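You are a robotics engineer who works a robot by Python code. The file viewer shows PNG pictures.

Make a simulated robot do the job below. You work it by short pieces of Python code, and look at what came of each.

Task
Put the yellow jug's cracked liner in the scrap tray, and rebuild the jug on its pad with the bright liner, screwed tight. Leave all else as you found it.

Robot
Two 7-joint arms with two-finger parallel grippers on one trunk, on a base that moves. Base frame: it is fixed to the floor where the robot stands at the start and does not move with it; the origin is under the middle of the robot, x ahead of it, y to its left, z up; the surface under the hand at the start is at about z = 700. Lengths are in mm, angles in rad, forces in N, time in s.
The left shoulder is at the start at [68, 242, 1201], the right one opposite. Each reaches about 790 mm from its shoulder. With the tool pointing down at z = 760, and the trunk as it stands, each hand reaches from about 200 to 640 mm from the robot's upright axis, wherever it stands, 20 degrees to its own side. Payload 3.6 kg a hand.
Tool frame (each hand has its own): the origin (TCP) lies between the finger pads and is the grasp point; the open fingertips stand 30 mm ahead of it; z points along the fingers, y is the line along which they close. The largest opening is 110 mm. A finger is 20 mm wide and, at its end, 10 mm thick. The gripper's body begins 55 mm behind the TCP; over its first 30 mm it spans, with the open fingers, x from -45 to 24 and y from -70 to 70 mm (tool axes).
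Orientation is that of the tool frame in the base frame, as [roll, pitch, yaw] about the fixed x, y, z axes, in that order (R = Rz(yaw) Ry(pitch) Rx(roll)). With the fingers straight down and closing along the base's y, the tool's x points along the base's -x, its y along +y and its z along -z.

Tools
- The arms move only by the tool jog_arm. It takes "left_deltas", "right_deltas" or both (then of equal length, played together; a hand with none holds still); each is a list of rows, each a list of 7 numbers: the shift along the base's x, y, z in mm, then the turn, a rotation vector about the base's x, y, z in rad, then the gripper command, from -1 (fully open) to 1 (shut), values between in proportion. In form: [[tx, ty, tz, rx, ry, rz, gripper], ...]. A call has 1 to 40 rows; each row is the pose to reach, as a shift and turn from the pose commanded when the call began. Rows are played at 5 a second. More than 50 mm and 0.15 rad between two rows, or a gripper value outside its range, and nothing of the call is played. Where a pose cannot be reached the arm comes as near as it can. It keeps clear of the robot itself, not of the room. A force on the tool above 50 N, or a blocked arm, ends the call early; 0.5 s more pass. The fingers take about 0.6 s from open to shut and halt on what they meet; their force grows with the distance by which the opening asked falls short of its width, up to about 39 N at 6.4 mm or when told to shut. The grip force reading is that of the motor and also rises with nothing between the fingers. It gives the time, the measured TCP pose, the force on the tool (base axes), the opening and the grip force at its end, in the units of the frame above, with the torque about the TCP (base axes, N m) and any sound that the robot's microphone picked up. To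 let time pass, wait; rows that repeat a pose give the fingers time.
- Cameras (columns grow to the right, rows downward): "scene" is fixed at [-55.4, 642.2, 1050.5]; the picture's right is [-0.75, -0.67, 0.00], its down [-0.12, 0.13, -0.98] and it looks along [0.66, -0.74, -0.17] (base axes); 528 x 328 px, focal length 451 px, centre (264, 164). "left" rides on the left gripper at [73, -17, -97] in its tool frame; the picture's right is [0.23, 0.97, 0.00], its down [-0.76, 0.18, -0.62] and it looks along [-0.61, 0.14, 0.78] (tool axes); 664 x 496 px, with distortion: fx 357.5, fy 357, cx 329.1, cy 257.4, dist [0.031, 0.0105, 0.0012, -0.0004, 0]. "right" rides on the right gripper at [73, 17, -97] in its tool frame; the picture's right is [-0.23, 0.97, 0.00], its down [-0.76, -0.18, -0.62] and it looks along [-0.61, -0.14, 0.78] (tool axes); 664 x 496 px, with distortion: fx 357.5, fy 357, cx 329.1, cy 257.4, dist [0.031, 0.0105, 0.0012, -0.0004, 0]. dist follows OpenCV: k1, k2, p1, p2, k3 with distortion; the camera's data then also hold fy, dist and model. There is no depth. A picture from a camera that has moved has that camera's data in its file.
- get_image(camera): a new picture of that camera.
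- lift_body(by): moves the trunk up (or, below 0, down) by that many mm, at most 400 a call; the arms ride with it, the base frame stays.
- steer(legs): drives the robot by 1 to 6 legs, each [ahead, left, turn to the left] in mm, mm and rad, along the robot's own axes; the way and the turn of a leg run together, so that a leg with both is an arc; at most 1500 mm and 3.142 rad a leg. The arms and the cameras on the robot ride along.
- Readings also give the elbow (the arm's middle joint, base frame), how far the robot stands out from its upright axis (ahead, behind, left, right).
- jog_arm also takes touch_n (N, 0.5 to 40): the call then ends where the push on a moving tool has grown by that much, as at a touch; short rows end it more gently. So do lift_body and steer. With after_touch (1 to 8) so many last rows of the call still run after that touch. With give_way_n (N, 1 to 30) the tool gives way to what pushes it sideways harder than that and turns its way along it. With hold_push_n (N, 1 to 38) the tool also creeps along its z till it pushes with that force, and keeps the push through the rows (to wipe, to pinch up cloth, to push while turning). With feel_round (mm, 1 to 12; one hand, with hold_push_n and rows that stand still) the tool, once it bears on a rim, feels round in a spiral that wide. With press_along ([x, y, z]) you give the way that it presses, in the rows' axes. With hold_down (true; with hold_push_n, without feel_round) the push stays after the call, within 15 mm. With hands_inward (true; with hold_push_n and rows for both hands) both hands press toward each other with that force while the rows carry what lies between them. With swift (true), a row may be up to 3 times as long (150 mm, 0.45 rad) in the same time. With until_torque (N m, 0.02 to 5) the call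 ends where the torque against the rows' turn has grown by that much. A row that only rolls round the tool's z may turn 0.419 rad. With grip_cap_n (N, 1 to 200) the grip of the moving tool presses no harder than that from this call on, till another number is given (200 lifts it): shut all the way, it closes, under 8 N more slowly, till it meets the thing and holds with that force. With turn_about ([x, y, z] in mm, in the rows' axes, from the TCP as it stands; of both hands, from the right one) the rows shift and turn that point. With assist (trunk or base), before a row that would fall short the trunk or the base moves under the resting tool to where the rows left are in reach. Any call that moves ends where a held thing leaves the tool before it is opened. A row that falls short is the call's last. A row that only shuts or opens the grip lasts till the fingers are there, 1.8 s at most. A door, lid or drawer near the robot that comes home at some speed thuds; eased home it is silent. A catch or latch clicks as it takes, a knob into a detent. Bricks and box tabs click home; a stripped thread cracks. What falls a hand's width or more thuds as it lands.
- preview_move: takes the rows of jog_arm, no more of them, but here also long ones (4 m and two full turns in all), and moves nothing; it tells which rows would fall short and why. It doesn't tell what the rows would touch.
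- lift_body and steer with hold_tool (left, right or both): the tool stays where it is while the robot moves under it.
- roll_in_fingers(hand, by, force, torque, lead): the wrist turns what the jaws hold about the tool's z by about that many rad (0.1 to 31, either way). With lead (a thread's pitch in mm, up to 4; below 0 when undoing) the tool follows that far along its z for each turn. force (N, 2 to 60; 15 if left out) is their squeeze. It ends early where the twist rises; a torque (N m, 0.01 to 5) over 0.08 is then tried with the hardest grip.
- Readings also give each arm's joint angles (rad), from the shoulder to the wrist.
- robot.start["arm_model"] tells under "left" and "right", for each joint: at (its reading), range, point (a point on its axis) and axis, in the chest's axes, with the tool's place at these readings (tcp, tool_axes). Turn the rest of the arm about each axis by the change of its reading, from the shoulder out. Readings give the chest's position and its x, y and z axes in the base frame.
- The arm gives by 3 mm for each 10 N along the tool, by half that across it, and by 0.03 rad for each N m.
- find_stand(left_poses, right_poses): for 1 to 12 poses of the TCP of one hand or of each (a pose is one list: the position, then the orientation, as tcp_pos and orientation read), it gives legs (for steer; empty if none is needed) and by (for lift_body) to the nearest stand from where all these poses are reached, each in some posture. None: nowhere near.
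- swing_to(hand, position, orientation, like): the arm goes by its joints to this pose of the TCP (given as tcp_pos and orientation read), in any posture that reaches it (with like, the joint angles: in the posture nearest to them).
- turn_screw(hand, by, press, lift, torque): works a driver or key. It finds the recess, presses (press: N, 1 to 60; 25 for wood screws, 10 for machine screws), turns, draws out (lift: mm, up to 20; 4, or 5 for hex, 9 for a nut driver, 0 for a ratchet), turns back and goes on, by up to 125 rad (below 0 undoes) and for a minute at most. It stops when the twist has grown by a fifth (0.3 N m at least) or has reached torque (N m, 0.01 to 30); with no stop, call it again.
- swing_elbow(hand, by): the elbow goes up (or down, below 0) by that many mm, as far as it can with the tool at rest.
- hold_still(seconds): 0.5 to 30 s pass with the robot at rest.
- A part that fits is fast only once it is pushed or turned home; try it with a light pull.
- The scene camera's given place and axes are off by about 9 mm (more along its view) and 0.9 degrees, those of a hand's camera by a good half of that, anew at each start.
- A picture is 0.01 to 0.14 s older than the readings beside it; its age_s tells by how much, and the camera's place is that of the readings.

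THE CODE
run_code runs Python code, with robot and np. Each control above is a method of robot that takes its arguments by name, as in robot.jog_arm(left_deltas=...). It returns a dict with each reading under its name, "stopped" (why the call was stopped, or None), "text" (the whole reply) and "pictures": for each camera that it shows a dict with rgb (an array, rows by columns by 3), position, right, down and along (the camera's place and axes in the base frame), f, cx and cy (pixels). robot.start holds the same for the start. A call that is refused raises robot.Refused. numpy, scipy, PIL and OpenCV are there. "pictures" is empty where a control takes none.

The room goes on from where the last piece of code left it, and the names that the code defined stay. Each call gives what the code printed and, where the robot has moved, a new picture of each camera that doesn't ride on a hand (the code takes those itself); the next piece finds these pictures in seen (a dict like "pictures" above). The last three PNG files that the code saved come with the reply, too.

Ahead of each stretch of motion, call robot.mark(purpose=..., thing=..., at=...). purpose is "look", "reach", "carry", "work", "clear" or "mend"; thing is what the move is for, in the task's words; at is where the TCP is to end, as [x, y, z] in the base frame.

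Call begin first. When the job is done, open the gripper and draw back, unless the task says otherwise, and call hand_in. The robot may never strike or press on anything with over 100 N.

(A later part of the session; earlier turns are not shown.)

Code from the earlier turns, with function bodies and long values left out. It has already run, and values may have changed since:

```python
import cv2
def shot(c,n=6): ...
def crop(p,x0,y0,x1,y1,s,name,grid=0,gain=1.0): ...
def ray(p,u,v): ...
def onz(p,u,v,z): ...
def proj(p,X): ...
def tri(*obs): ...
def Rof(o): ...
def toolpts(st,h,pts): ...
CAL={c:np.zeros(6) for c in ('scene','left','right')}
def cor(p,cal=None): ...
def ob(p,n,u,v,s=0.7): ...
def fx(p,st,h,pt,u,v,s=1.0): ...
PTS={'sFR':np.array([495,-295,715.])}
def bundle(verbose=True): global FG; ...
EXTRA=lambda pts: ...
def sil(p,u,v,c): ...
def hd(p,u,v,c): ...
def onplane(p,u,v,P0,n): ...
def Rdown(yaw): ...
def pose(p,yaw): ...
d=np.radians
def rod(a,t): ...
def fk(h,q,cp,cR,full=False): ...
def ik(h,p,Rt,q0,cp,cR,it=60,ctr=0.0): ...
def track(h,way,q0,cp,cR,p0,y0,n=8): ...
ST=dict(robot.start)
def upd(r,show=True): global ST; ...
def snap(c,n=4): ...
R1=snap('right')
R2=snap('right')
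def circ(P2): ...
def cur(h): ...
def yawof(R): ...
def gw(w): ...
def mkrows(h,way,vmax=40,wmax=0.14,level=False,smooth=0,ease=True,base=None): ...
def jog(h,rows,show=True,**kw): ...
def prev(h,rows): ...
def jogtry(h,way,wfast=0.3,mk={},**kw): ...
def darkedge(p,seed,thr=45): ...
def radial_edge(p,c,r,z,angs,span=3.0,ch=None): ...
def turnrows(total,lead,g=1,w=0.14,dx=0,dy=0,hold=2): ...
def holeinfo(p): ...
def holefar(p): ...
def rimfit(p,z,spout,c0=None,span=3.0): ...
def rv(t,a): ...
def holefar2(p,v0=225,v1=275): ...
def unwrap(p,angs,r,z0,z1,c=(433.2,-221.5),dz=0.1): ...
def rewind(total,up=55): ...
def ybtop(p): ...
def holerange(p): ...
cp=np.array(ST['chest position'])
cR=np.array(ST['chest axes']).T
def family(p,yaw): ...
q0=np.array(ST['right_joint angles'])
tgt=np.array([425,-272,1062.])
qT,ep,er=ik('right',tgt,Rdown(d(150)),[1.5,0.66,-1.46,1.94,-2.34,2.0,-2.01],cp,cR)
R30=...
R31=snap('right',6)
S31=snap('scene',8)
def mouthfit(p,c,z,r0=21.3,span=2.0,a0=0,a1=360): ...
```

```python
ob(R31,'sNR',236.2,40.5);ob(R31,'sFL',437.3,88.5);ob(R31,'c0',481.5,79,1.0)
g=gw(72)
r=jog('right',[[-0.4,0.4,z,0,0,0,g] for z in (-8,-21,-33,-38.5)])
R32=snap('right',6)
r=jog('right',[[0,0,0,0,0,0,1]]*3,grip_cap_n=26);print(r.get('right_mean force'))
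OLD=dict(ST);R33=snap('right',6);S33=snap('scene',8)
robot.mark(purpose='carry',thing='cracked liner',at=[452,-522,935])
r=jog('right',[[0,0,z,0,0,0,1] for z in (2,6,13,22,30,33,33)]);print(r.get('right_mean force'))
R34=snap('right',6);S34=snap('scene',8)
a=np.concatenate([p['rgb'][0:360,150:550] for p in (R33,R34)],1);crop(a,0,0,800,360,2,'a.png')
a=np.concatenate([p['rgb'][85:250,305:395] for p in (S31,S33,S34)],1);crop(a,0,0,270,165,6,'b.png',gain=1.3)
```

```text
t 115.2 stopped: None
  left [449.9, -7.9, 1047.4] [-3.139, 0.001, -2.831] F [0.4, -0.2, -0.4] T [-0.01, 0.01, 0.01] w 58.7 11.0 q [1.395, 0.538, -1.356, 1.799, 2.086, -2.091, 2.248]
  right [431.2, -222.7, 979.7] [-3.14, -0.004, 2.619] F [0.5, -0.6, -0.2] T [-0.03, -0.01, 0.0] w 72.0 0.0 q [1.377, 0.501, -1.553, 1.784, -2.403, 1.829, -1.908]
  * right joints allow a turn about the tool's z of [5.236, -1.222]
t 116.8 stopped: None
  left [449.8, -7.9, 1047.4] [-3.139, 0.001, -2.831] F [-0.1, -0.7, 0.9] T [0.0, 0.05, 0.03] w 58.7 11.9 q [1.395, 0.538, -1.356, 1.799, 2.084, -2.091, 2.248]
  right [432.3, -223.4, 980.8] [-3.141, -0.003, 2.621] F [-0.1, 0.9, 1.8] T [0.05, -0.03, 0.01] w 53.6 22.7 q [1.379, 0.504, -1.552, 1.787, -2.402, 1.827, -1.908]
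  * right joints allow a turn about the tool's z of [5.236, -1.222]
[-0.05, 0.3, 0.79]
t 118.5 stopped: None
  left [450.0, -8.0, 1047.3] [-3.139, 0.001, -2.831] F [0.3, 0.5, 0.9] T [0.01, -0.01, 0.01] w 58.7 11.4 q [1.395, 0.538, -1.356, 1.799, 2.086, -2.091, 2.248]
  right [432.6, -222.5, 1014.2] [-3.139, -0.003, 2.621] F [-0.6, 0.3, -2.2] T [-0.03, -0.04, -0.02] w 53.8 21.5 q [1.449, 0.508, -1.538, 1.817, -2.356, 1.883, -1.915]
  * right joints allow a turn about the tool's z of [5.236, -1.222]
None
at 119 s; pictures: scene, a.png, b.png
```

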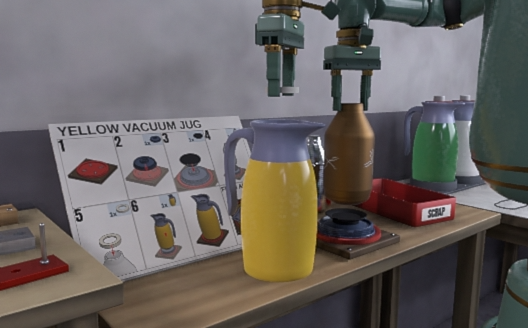

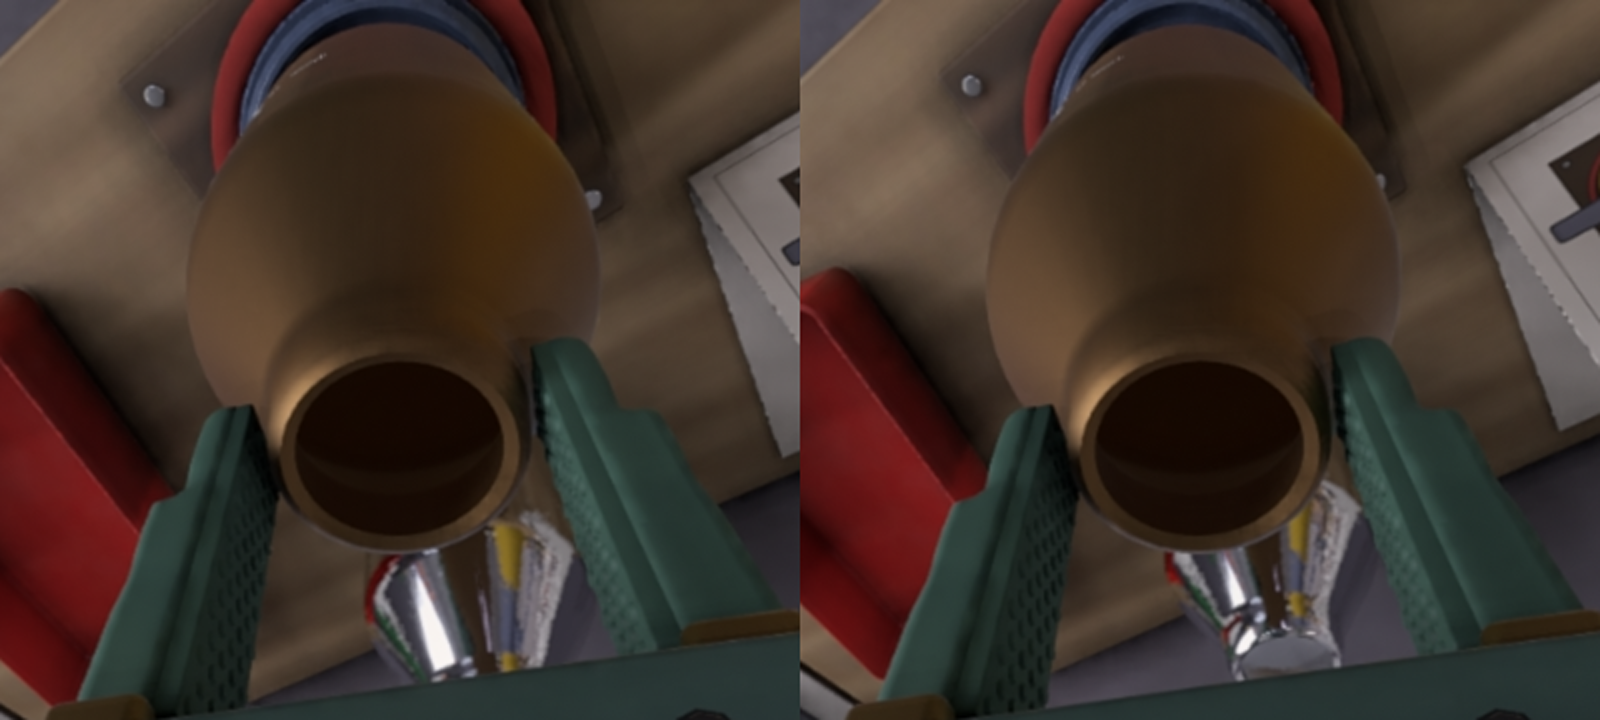

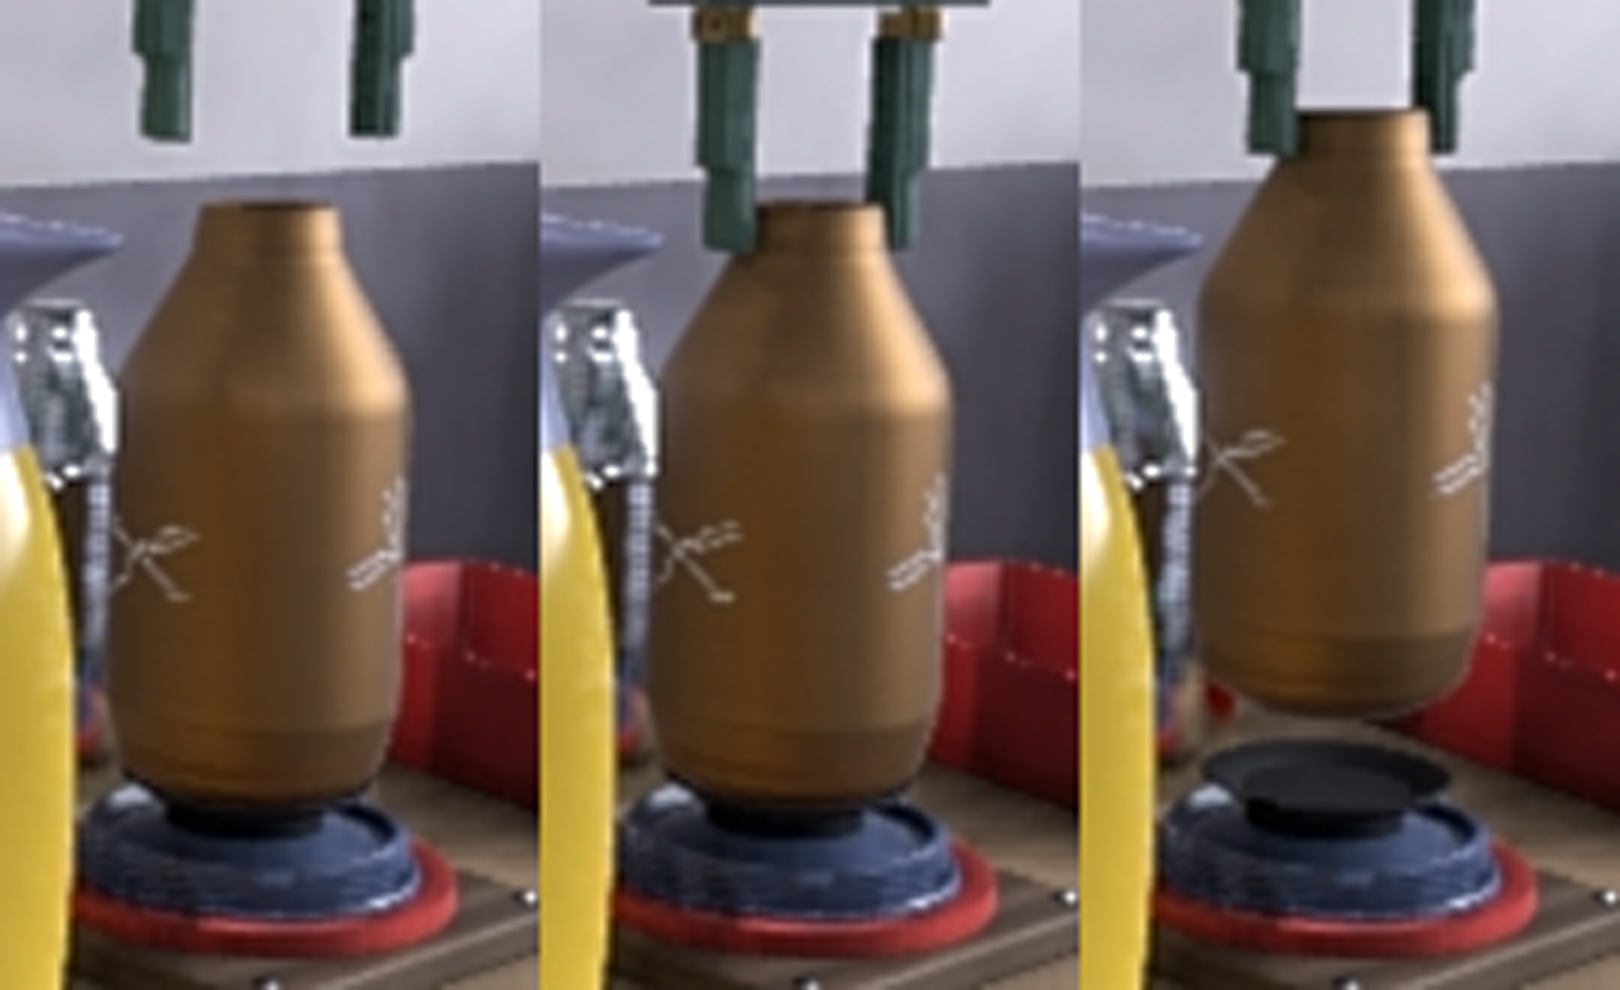

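```python
bundle(False)
for c in CAL: print(c,CAL[c][:3].round(1),np.degrees(CAL[c][3:]).round(2))
cs=[tri((cor(R1),238,75),(cor(R2),357,43),(cor(R30),96,158)),tri((cor(R1),380,95),(cor(R2),505,61),(cor(R30),201,110)),tri((cor(R1),342,283),(cor(R2),427,267),(cor(R30),305,279)),tri((cor(R1),244,273),(cor(R2),327,257),(cor(R30),224,304))]
for c in cs: print(c[0].round(1),np.round(c[1],1))
TC=np.mean([c[0] for c in cs],0);print(TC,PTS['tr1'])
rows=mkrows('right',[([438,-290,1022],0,None),([TC[0],TC[1]+8,1020],0,None),([TC[0],TC[1],985],0,None),([TC[0],TC[1],950],0,None)],vmax=28,smooth=1.0)
prev('right',rows)
r=jog('right',rows)
assert r['stopped'] is None
r=jog('right',[[0,0,-float(z),0,0,0,1] for z in np.arange(2.5,26,2.0)],touch_n=2.0)
R35=snap('right');S35=snap('scene',8)
crop(R35,0,0,664,496,2,'a.png',40);crop(S35,300,80,480,260,6,'b.png',10)
```

```text
scene [11.6 11.2 23.9] [ 0.03  1.19 -0.14]
left [-4.  -2.6 -2.7] [ 0.12  0.06 -0.26]
right [-5.4 -0.4  2.7] [-0.05 -0.46 -0.04]
[ 303.5 -545.7  750.5] [0.7 0.5 0.2]
[ 354.7 -407.6  753.8] [0.7 1.  1.7]
[ 600.  -500.4  760. ] [0.8 0.5 0.3]
[ 551.8 -637.3  755.3] [1.2 0.9 1. ]
[ 452.49452991 -522.75703629  754.90878259] [ 584.98855821 -503.64719024  719.08270731]
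15 rows; every row is in reach
t 121.9 stopped: None
  left [450.1, -8.2, 1047.4] [-3.139, 0.001, -2.831] F [0.3, -0.2, 0.4] T [0.0, 0.0, -0.03] w 58.7 11.6 q [1.395, 0.538, -1.356, 1.799, 2.084, -2.091, 2.248]
  right [452.2, -522.1, 950.2] [-3.139, -0.003, 2.621] F [0.3, -0.4, -2.4] T [0.04, 0.03, 0.0] w 53.5 22.4 q [1.328, 1.129, -1.562, 1.637, -2.183, 1.548, -2.548]
  * right joints allow a turn about the tool's z of [5.934, -0.524]
t 124.7 stopped: stopped in row 11 (right hand): the force on the tool changed by as much as was asked; the commanded pose now lies on the row's line, as far along as the tool got
  left [449.8, -8.1, 1047.4] [-3.139, 0.001, -2.831] F [-0.3, -0.4, 0.1] T [-0.01, -0.02, 0.01] w 58.7 11.3 q [1.395, 0.538, -1.356, 1.799, 2.084, -2.091, 2.248]
  right [452.4, -521.9, 929.6] [-3.139, -0.003, 2.621] F [0.1, 0.6, -1.0] T [-0.01, -0.02, 0.01] w 53.5 22.2 q [1.288, 1.112, -1.566, 1.606, -2.182, 1.499, -2.538]
  * right joints allow a turn about the tool's z of [5.934, -0.524]
  * stopped in row 11 (right hand) the force on the tool changed by as much as was asked; the commanded pose now lies on the row's line, as far along as the tool got
at 125 s; pictures: scene, a.png, b.png
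```

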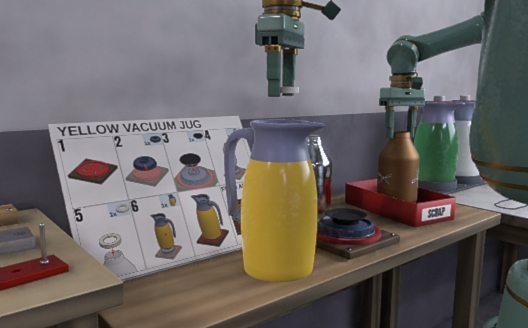

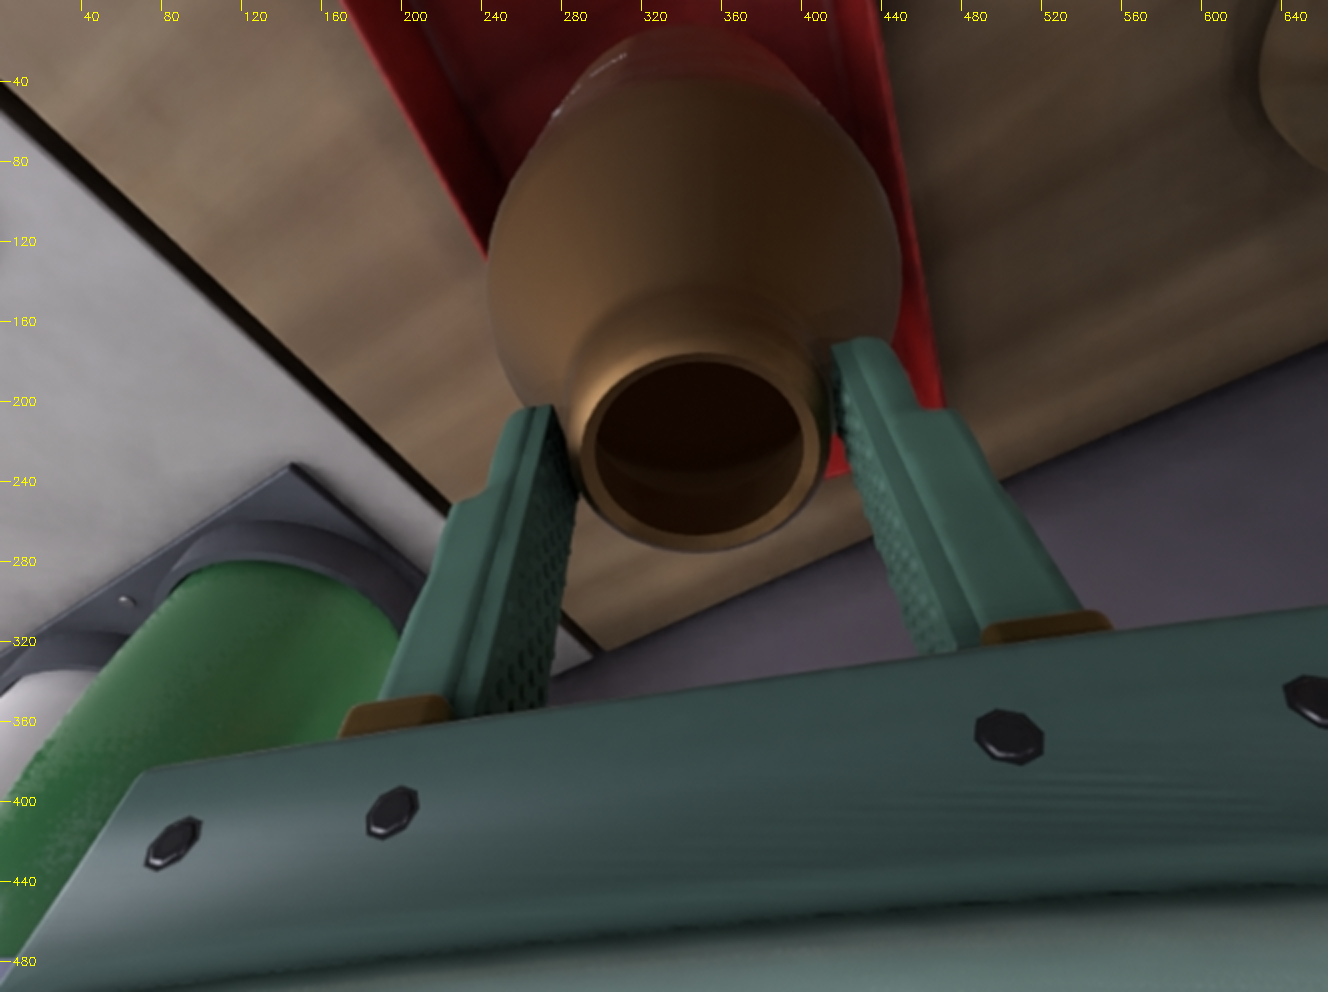

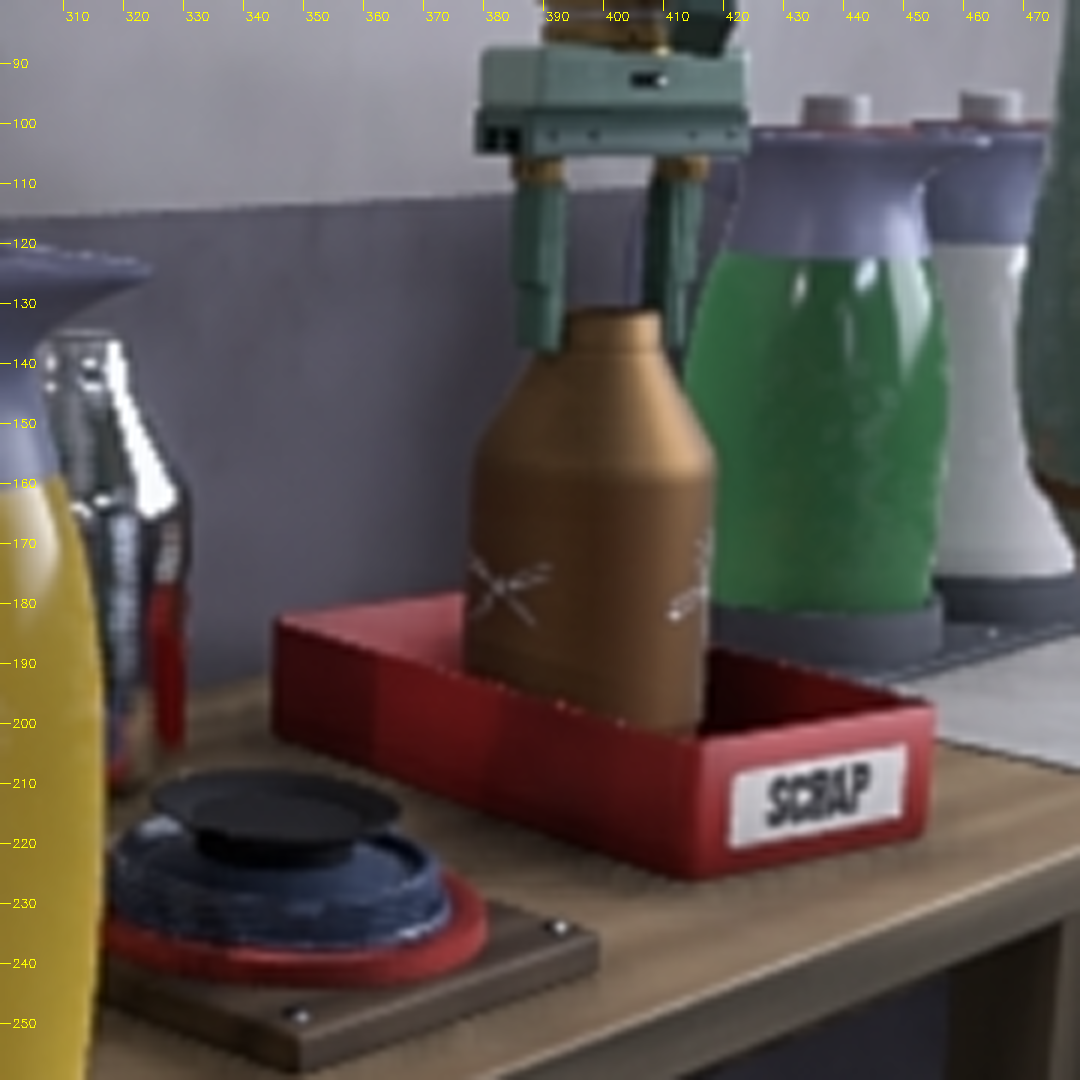

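```python
robot.mark(purpose='clear',thing='cracked liner',at=[452,-522,965])
g=gw(74)
r=jog('right',[[0,0,-0.9,0,0,0,1],[0,0,-0.9,0,0,0,g]]+[[0,0,z,0,0,0,g] for z in (5,18,32)])
robot.mark(purpose='reach',thing='bright liner',at=[583,-301,927])
rows=mkrows('right',[([465,-500,980],0,None),([560,-340,980],0,None),([583,-301,966],0,None)],vmax=40,smooth=0.8,level=True)
prev('right',rows)
r=jog('right',rows)
R36=snap('right',6);S36=snap('scene',8)
crop(R36,0,0,664,496,2,'a.png',40);crop(S36,290,80,470,260,6,'b.png',10)
crop(R36,270,100,430,260,7,'c.png',10)
```

```text
t 126.3 stopped: None
  left [449.9, -8.2, 1047.4] [-3.139, 0.001, -2.831] F [-0.8, -0.6, -0.2] T [-0.01, 0.01, 0.0] w 58.7 11.2 q [1.395, 0.538, -1.356, 1.799, 2.084, -2.091, 2.248]
  right [452.8, -523.4, 962.8] [3.137, 0.0, 2.62] F [0.3, 0.0, -0.2] T [0.03, 0.02, -0.02] w 73.4 0.0 q [1.351, 1.15, -1.553, 1.66, -2.182, 1.576, -2.56]
  * right joints allow a turn about the tool's z of [5.934, -0.524]
9 rows; every row is in reach
t 128.5 stopped: None
  left [450.0, -8.0, 1047.4] [-3.138, 0.0, -2.832] F [-0.8, -0.4, -1.2] T [0.0, -0.03, -0.02] w 58.7 11.4 q [1.395, 0.538, -1.356, 1.799, 2.084, -2.091, 2.248]
  right [581.9, -298.7, 965.9] [-3.136, -0.005, 2.619] F [0.3, -0.3, -0.1] T [-0.01, -0.03, -0.03] w 73.4 0.0 q [1.44, 0.37, -1.576, 1.033, -2.208, 1.684, -2.457]
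  * right joints allow a turn about the tool's z of [5.585, -0.524]
at 128 s; pictures: scene, a.png, b.png, c.png
```

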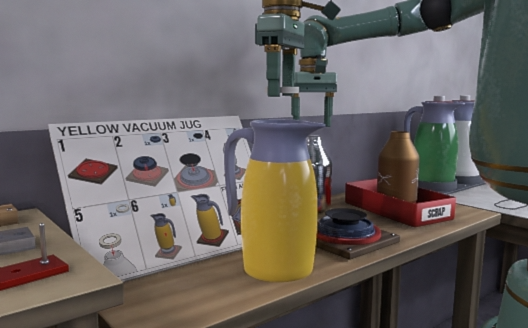

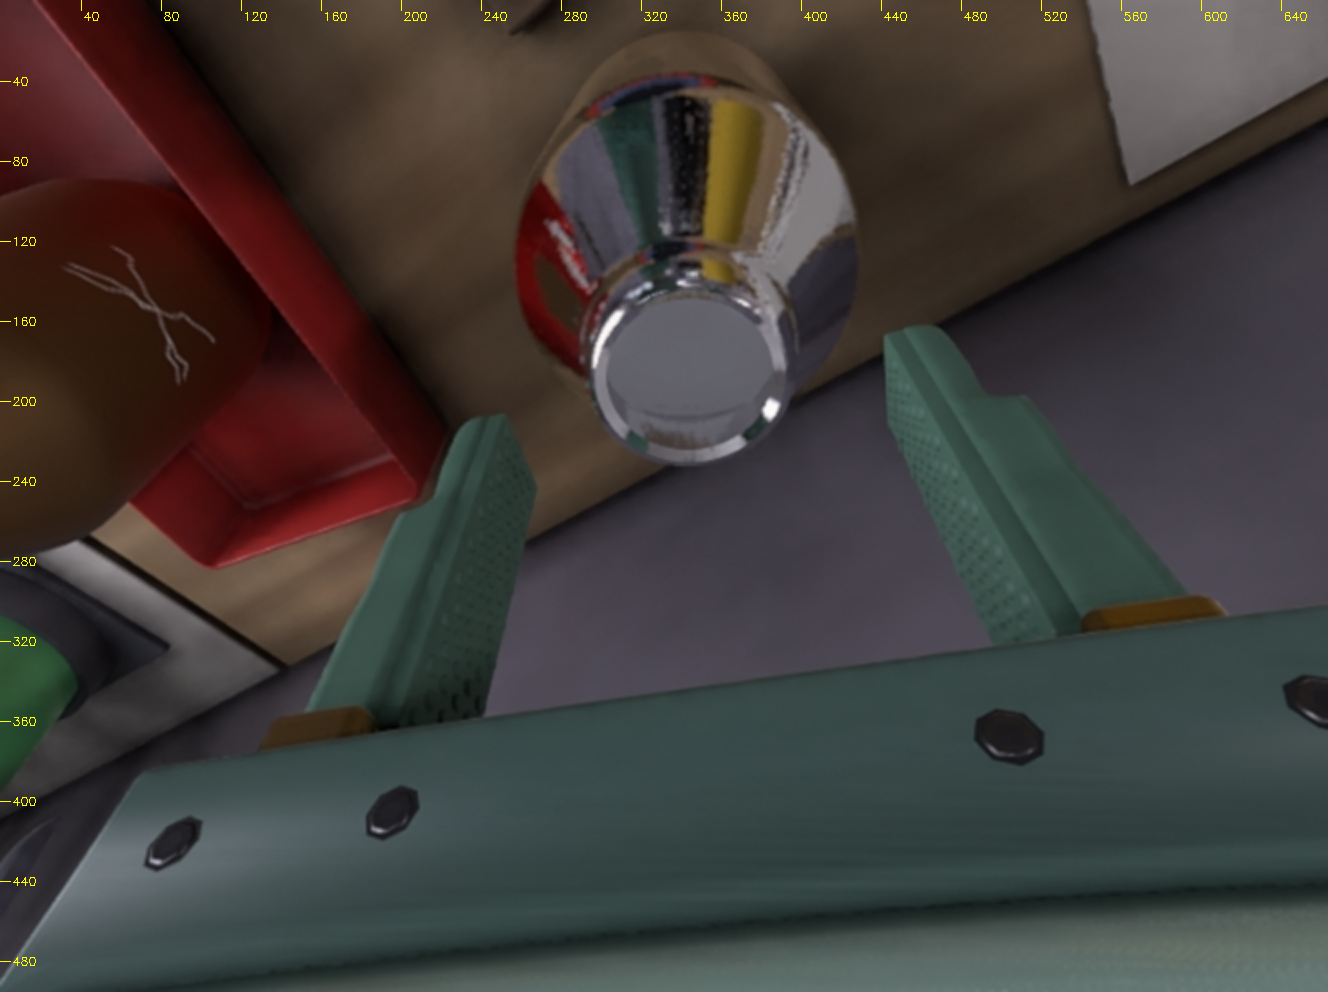

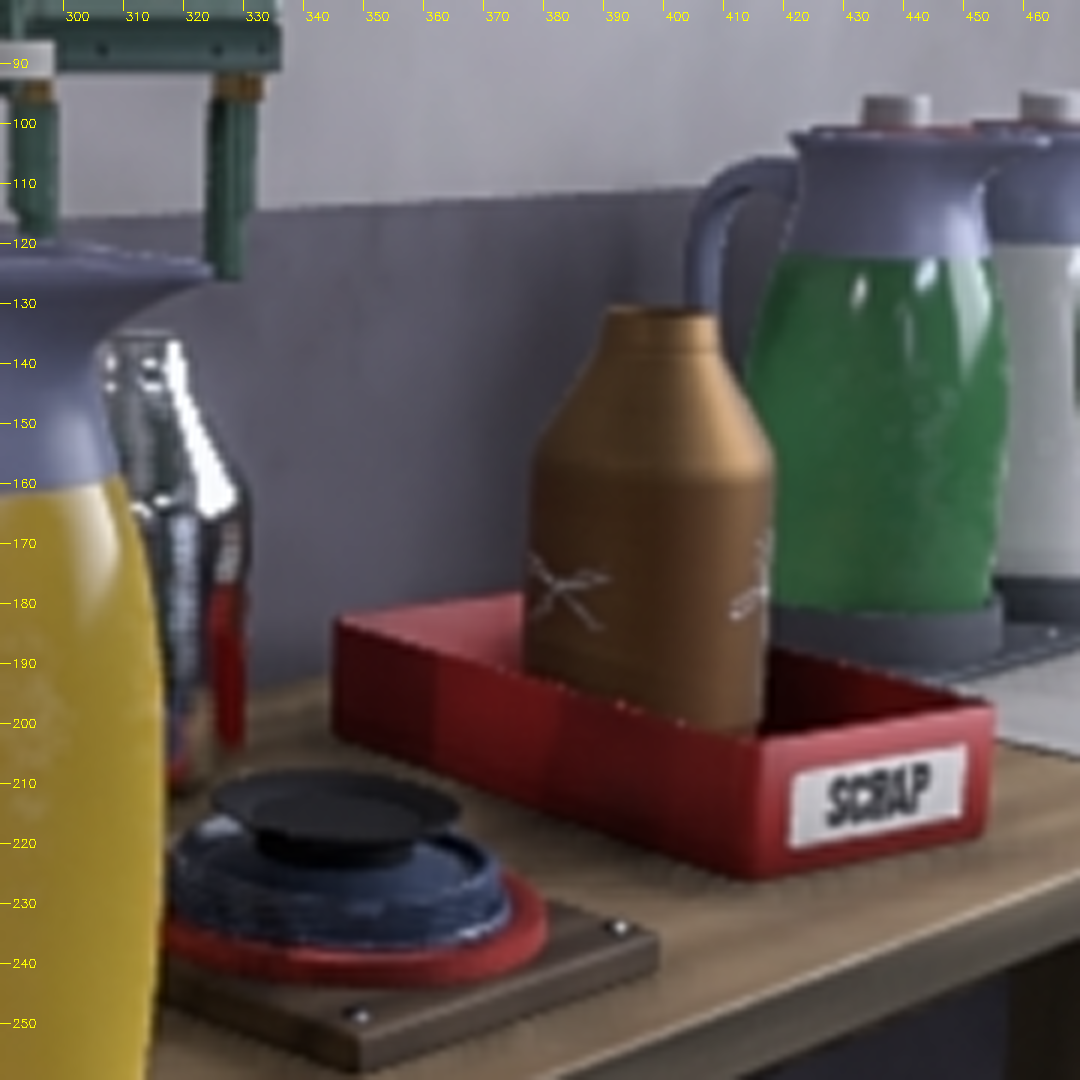

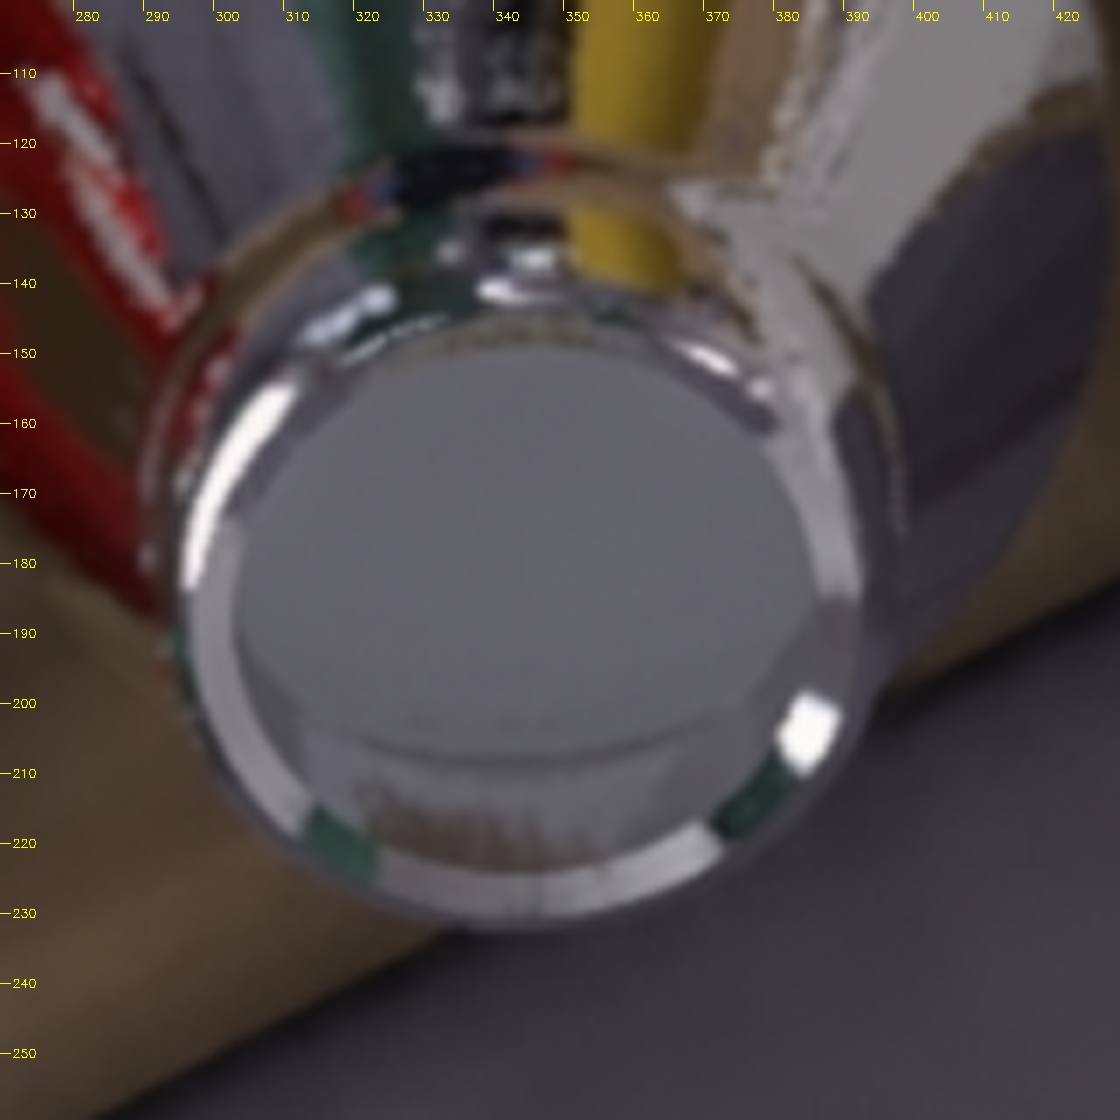

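```python
inner=[(303,187),(304,175),(311,163),(325,152.5),(344,149),(362,152),(378,161),(385.5,178),(386.3,190),(381,205),(370,216.5),(355,223),(340,224.5),(324,221),(312,213),(305.5,201)]
outer=[(294.3,190),(297,203),(305,215.5),(318,226),(333,232),(345,232.8),(360,230),(375,223),(387,211),(393,199)]
for z in (910,912,914):
    print(z,circ([onz(cor(R36),u,v,z) for u,v in inner]),circ([onz(cor(R36),u,v,z) for u,v in outer]))
def darkr(p,seed,thr=24):
    g=p['rgb'][...,0].astype(np.float32);m=(g<thr).astype(np.uint8);n,lab=cv2.connectedComponents(m);mm=(lab==lab[seed[1],seed[0]]).astype(np.uint8)
    c=max(cv2.findContours((cv2.resize(mm*255,None,fx=4,fy=4)>127).astype(np.uint8),cv2.RETR_EXTERNAL,cv2.CHAIN_APPROX_NONE)[0],key=len)[:,0];return (c[::12]+0.5)/4-0.5
for p,s in ((R31,(347,170)),(R32,(349,215)),(R33,(349,215))):
    e=darkr(p,s,52);print(p['st']['right_tcp_pos'],e.min(0),e.max(0),[circ([onz(cor(p),u,v,z) for u,v in e]) for z in (966,)])
print(ST['right_tcp_pos'])
```

```text
910 (array([ 586. , -302.4]), np.float64(19.9), 0.26) (array([ 586.8, -303. ]), np.float64(23.7), 0.11)
912 (array([ 585.2, -301.7]), np.float64(19.6), 0.26) (array([ 586. , -302.3]), np.float64(23.4), 0.11)
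914 (array([ 584.4, -301.1]), np.float64(19.3), 0.26) (array([ 585.2, -301.6]), np.float64(23.1), 0.11)
[433.2, -222.9, 1020.2] [304.625 136.625] [389.375 219.375] [(array([ 432.4, -222.6]), np.float64(19.7), 0.77)]
[431.2, -222.7, 979.7] [299.625 176.625] [404.375 275.375] [(array([ 432.5, -221.1]), np.float64(20.1), 1.11)]
[432.3, -223.4, 980.8] [296.625 175.625] [401.375 273.375] [(array([ 432.5, -224.4]), np.float64(20.3), 1.03)]
[581.9, -298.7, 965.9]
at 128 s; pictures: none, as the robot has not moved
```

```python
g=gw(72)
r=jog('right',[[3.8*k,-3.4*k,z,0,0,0,g] for k,z in ((0.4,-8),(0.9,-21),(1,-33),(1,-38.5))])
R37=snap('right',6)
for z in (912,):
    e=radial_edge(R37,[585.8,-302.2],23.5,z,d(np.arange(-100,40,5.)),2.5);print(circ(e))
a=np.concatenate([p['rgb'][130:300,250:450] for p in (R32,R37)],1);crop(a,0,0,400,170,4,'a.png')
```

```text
t 129.8 stopped: None
  left [449.9, -8.0, 1047.4] [-3.139, 0.0, -2.831] F [-0.6, -0.8, -0.4] T [-0.02, -0.01, 0.0] w 58.7 11.7 q [1.395, 0.538, -1.356, 1.799, 2.084, -2.091, 2.248]
  right [586.6, -304.6, 926.5] [-3.138, -0.005, 2.619] F [-0.3, -0.3, 0.5] T [0.04, 0.01, -0.01] w 72.1 0.0 q [1.372, 0.33, -1.576, 0.922, -2.201, 1.6, -2.485]
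  * right joints allow a turn about the tool's z of [5.76, -0.524]
(array([ 582.7, -301.2]), np.float64(24.7), 0.41)
at 130 s; pictures: scene, a.png
```

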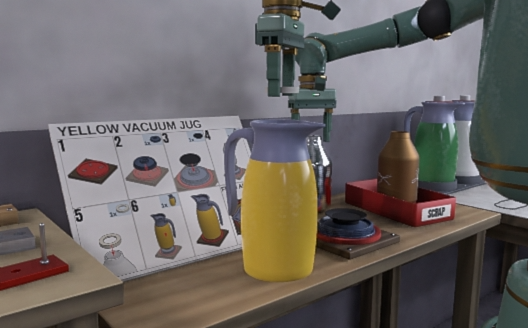

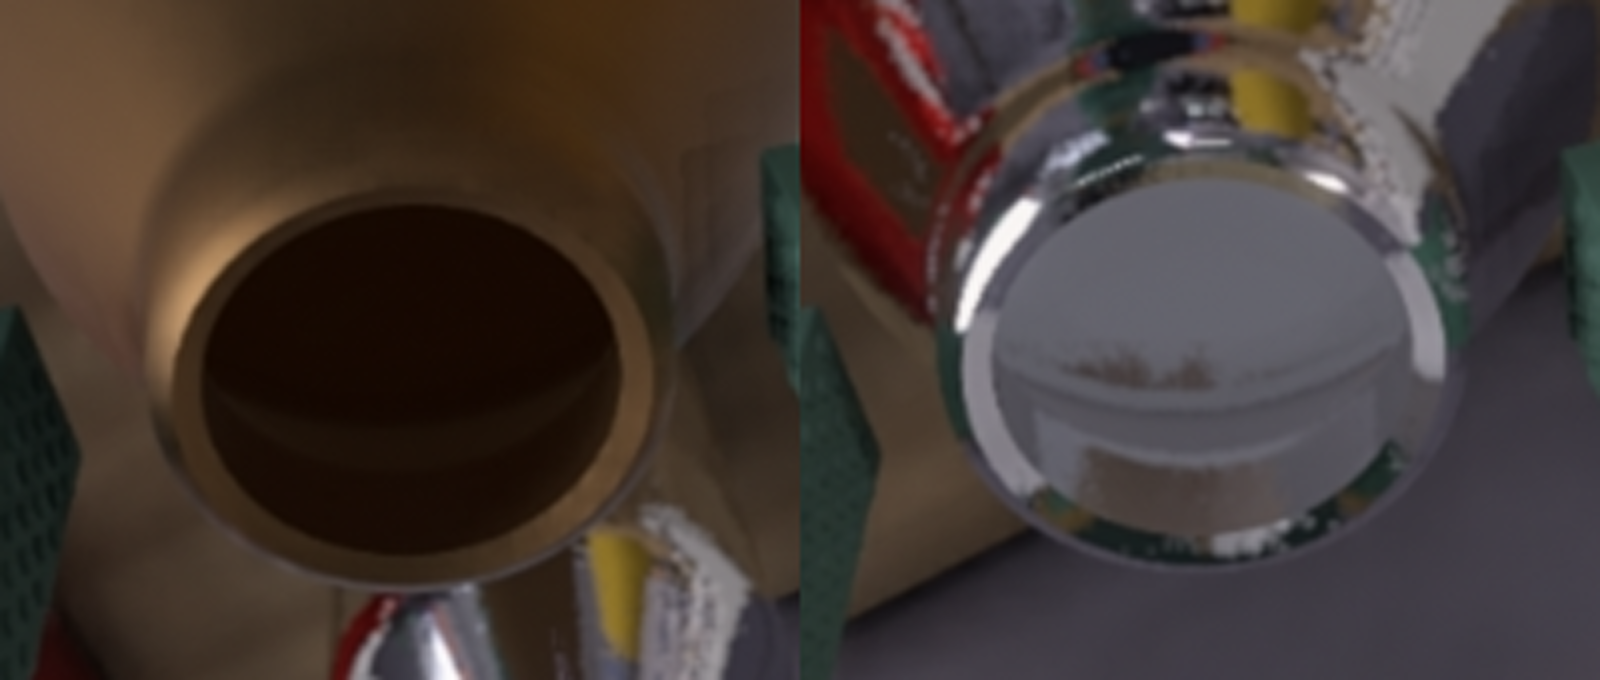

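```python
r=jog('right',[[0,0,0,0,0,0,1]]*3,grip_cap_n=30);NEW=dict(ST)
R38=snap('right',6)
robot.mark(purpose='carry',thing='bright liner',at=[433,-222.5,981])
p,_=cur('right')
rows=mkrows('right',[(p+[0,0,50],0,None),(p+[-25,13,85],0,None),([450,-231,1012],0,None),([433.3,-223,1002],0,None)],vmax=20,smooth=1.2)
rows=[[0,0,2,0,0,0,1]]+rows
prev('right',rows)
r=jog('right',rows)
R39=snap('right',6);S39=snap('scene',10)
a=np.concatenate([p['rgb'][0:360,150:550] for p in (R34,R39)],1);crop(a,0,0,800,360,2,'a.png')
a=np.concatenate([p['rgb'][85:250,305:395] for p in (S33,S34,S39)],1);crop(a,0,0,270,165,6,'b.png',gain=1.3)
```

```text
t 131.3 stopped: None
  left [449.8, -7.8, 1047.4] [-3.139, 0.0, -2.831] F [-0.9, -0.5, -0.4] T [0.01, -0.01, 0.01] w 58.7 11.8 q [1.395, 0.538, -1.356, 1.799, 2.084, -2.091, 2.248]
  right [586.4, -302.8, 926.5] [-3.136, 0.0, 2.622] F [0.0, 1.2, 1.9] T [0.04, -0.04, 0.0] w 53.0 26.8 q [1.374, 0.332, -1.578, 0.929, -2.204, 1.6, -2.478]
  * right joints allow a turn about the tool's z of [5.76, -0.524]
15 rows; every row is in reach
t 134.8 stopped: None
  left [450.0, -8.0, 1047.4] [-3.138, 0.0, -2.833] F [0.0, -1.0, 0.1] T [-0.02, 0.0, 0.02] w 58.7 11.9 q [1.398, 0.538, -1.356, 1.801, 2.089, -2.093, 2.251]
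  right [432.3, -223.3, 1002.1] [-3.135, 0.001, 2.62] F [0.2, 0.9, -2.2] T [0.02, 0.01, 0.01] w 53.0 26.7 q [1.445, 0.506, -1.564, 1.812, -2.356, 1.855, -1.899]
  * right joints allow a turn about the tool's z of [5.236, -1.222]
at 135 s; pictures: scene, a.png, b.png
```

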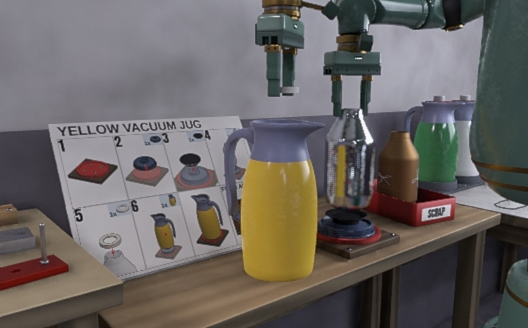

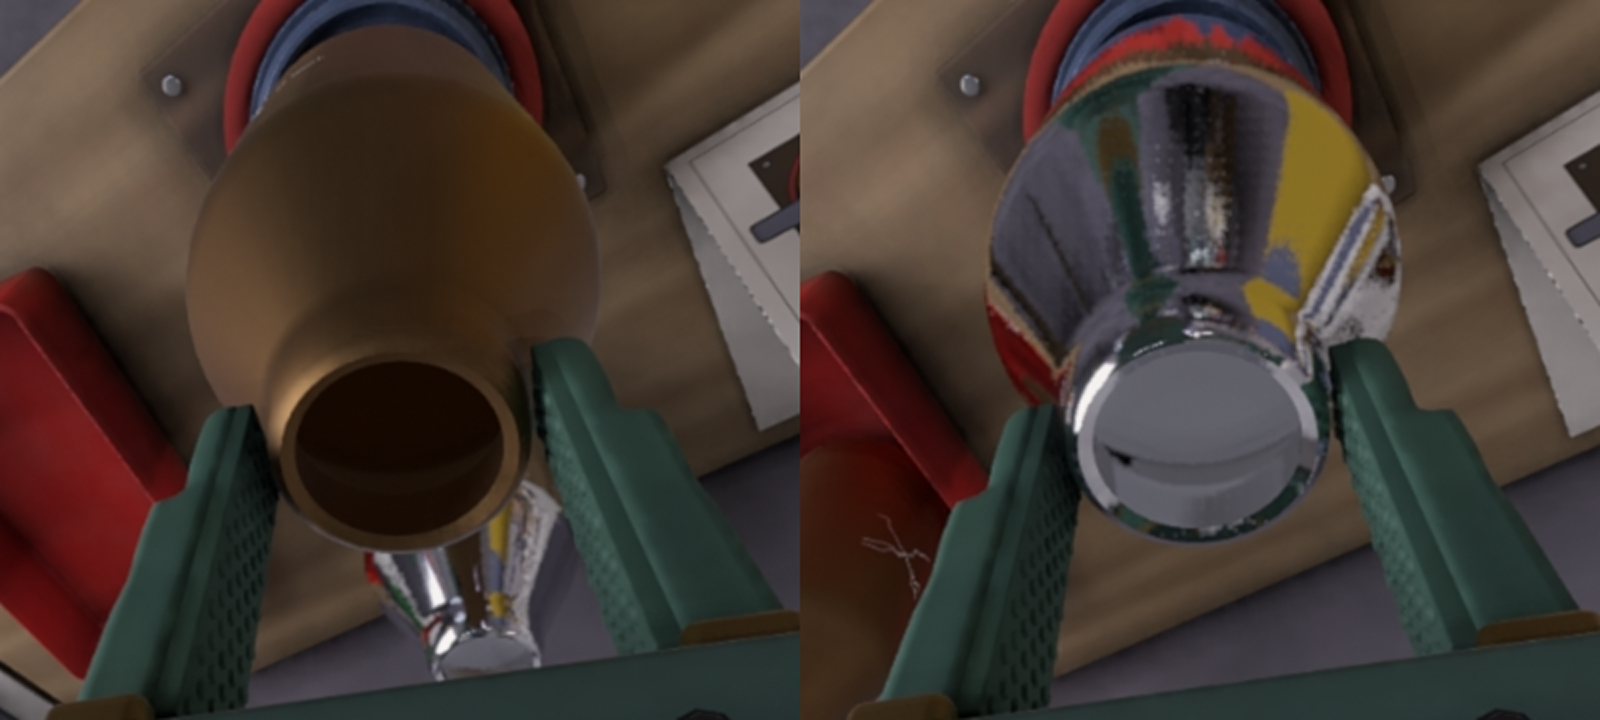

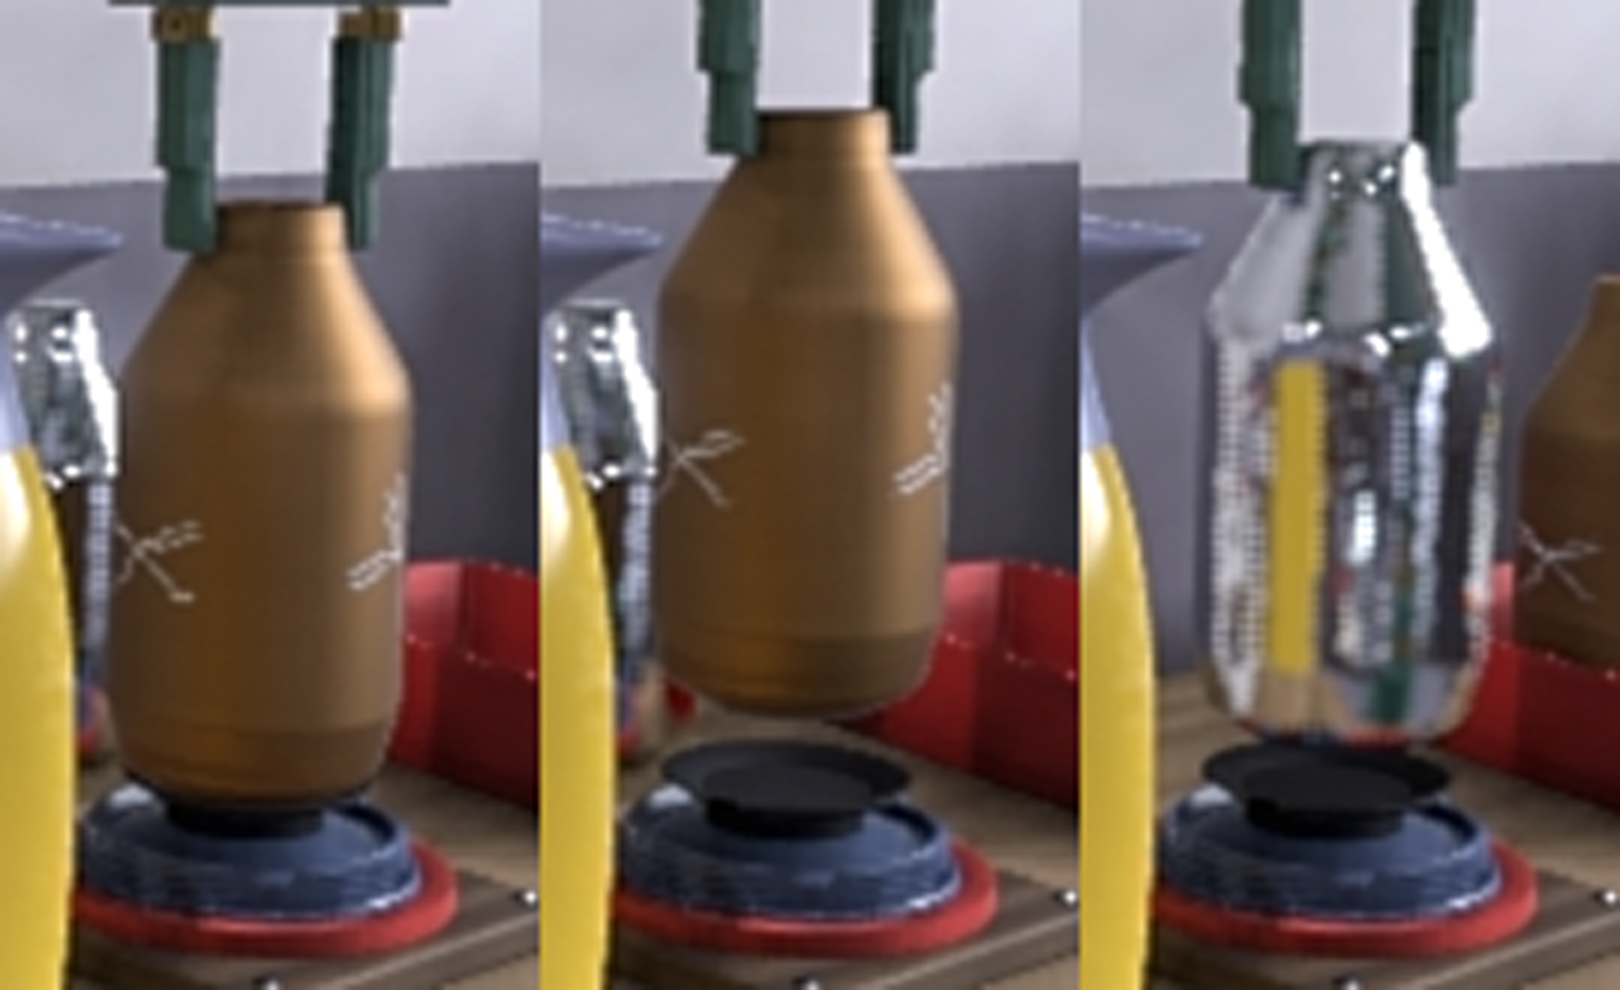

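```python
rows=[[1.5,0.3,-3,0,0,0,1],[2.5,0.5,-7,0,0,0,1],[2.5,0.5,-11,0,0,0,1]]+[[2.5,0.5,-float(z),0,0,0,1] for z in np.arange(14,27,1.5)]
r=jog('right',rows,touch_n=2.5)
R40=snap('right',6);S40=snap('scene',10)
a=np.concatenate([p['rgb'][0:360,150:550] for p in (R33,R40)],1);crop(a,0,0,800,360,2,'a.png')
a=np.concatenate([p['rgb'][85:250,305:395] for p in (S33,S40)],1);crop(a,0,0,180,165,7,'b.png',gain=1.3)
```

```text
t 137.4 stopped: stopped in row 11 (right hand): the force on the tool changed by as much as was asked; the commanded pose now lies on the row's line, as far along as the tool got
  left [449.9, -7.9, 1047.3] [-3.139, 0.0, -2.83] F [-0.1, 0.0, -0.8] T [0.0, 0.02, 0.0] w 58.7 11.5 q [1.398, 0.538, -1.356, 1.801, 2.089, -2.093, 2.251]
  right [435.8, -223.7, 982.2] [-3.136, 0.002, 2.622] F [-0.5, 0.9, -1.6] T [0.03, -0.03, 0.02] w 53.0 27.4 q [1.408, 0.499, -1.58, 1.777, -2.374, 1.808, -1.899]
  * right joints allow a turn about the tool's z of [5.236, -1.222]
  * stopped in row 11 (right hand) the force on the tool changed by as much as was asked; the commanded pose now lies on the row's line, as far along as the tool got
at 137 s; pictures: scene, a.png, b.png
```

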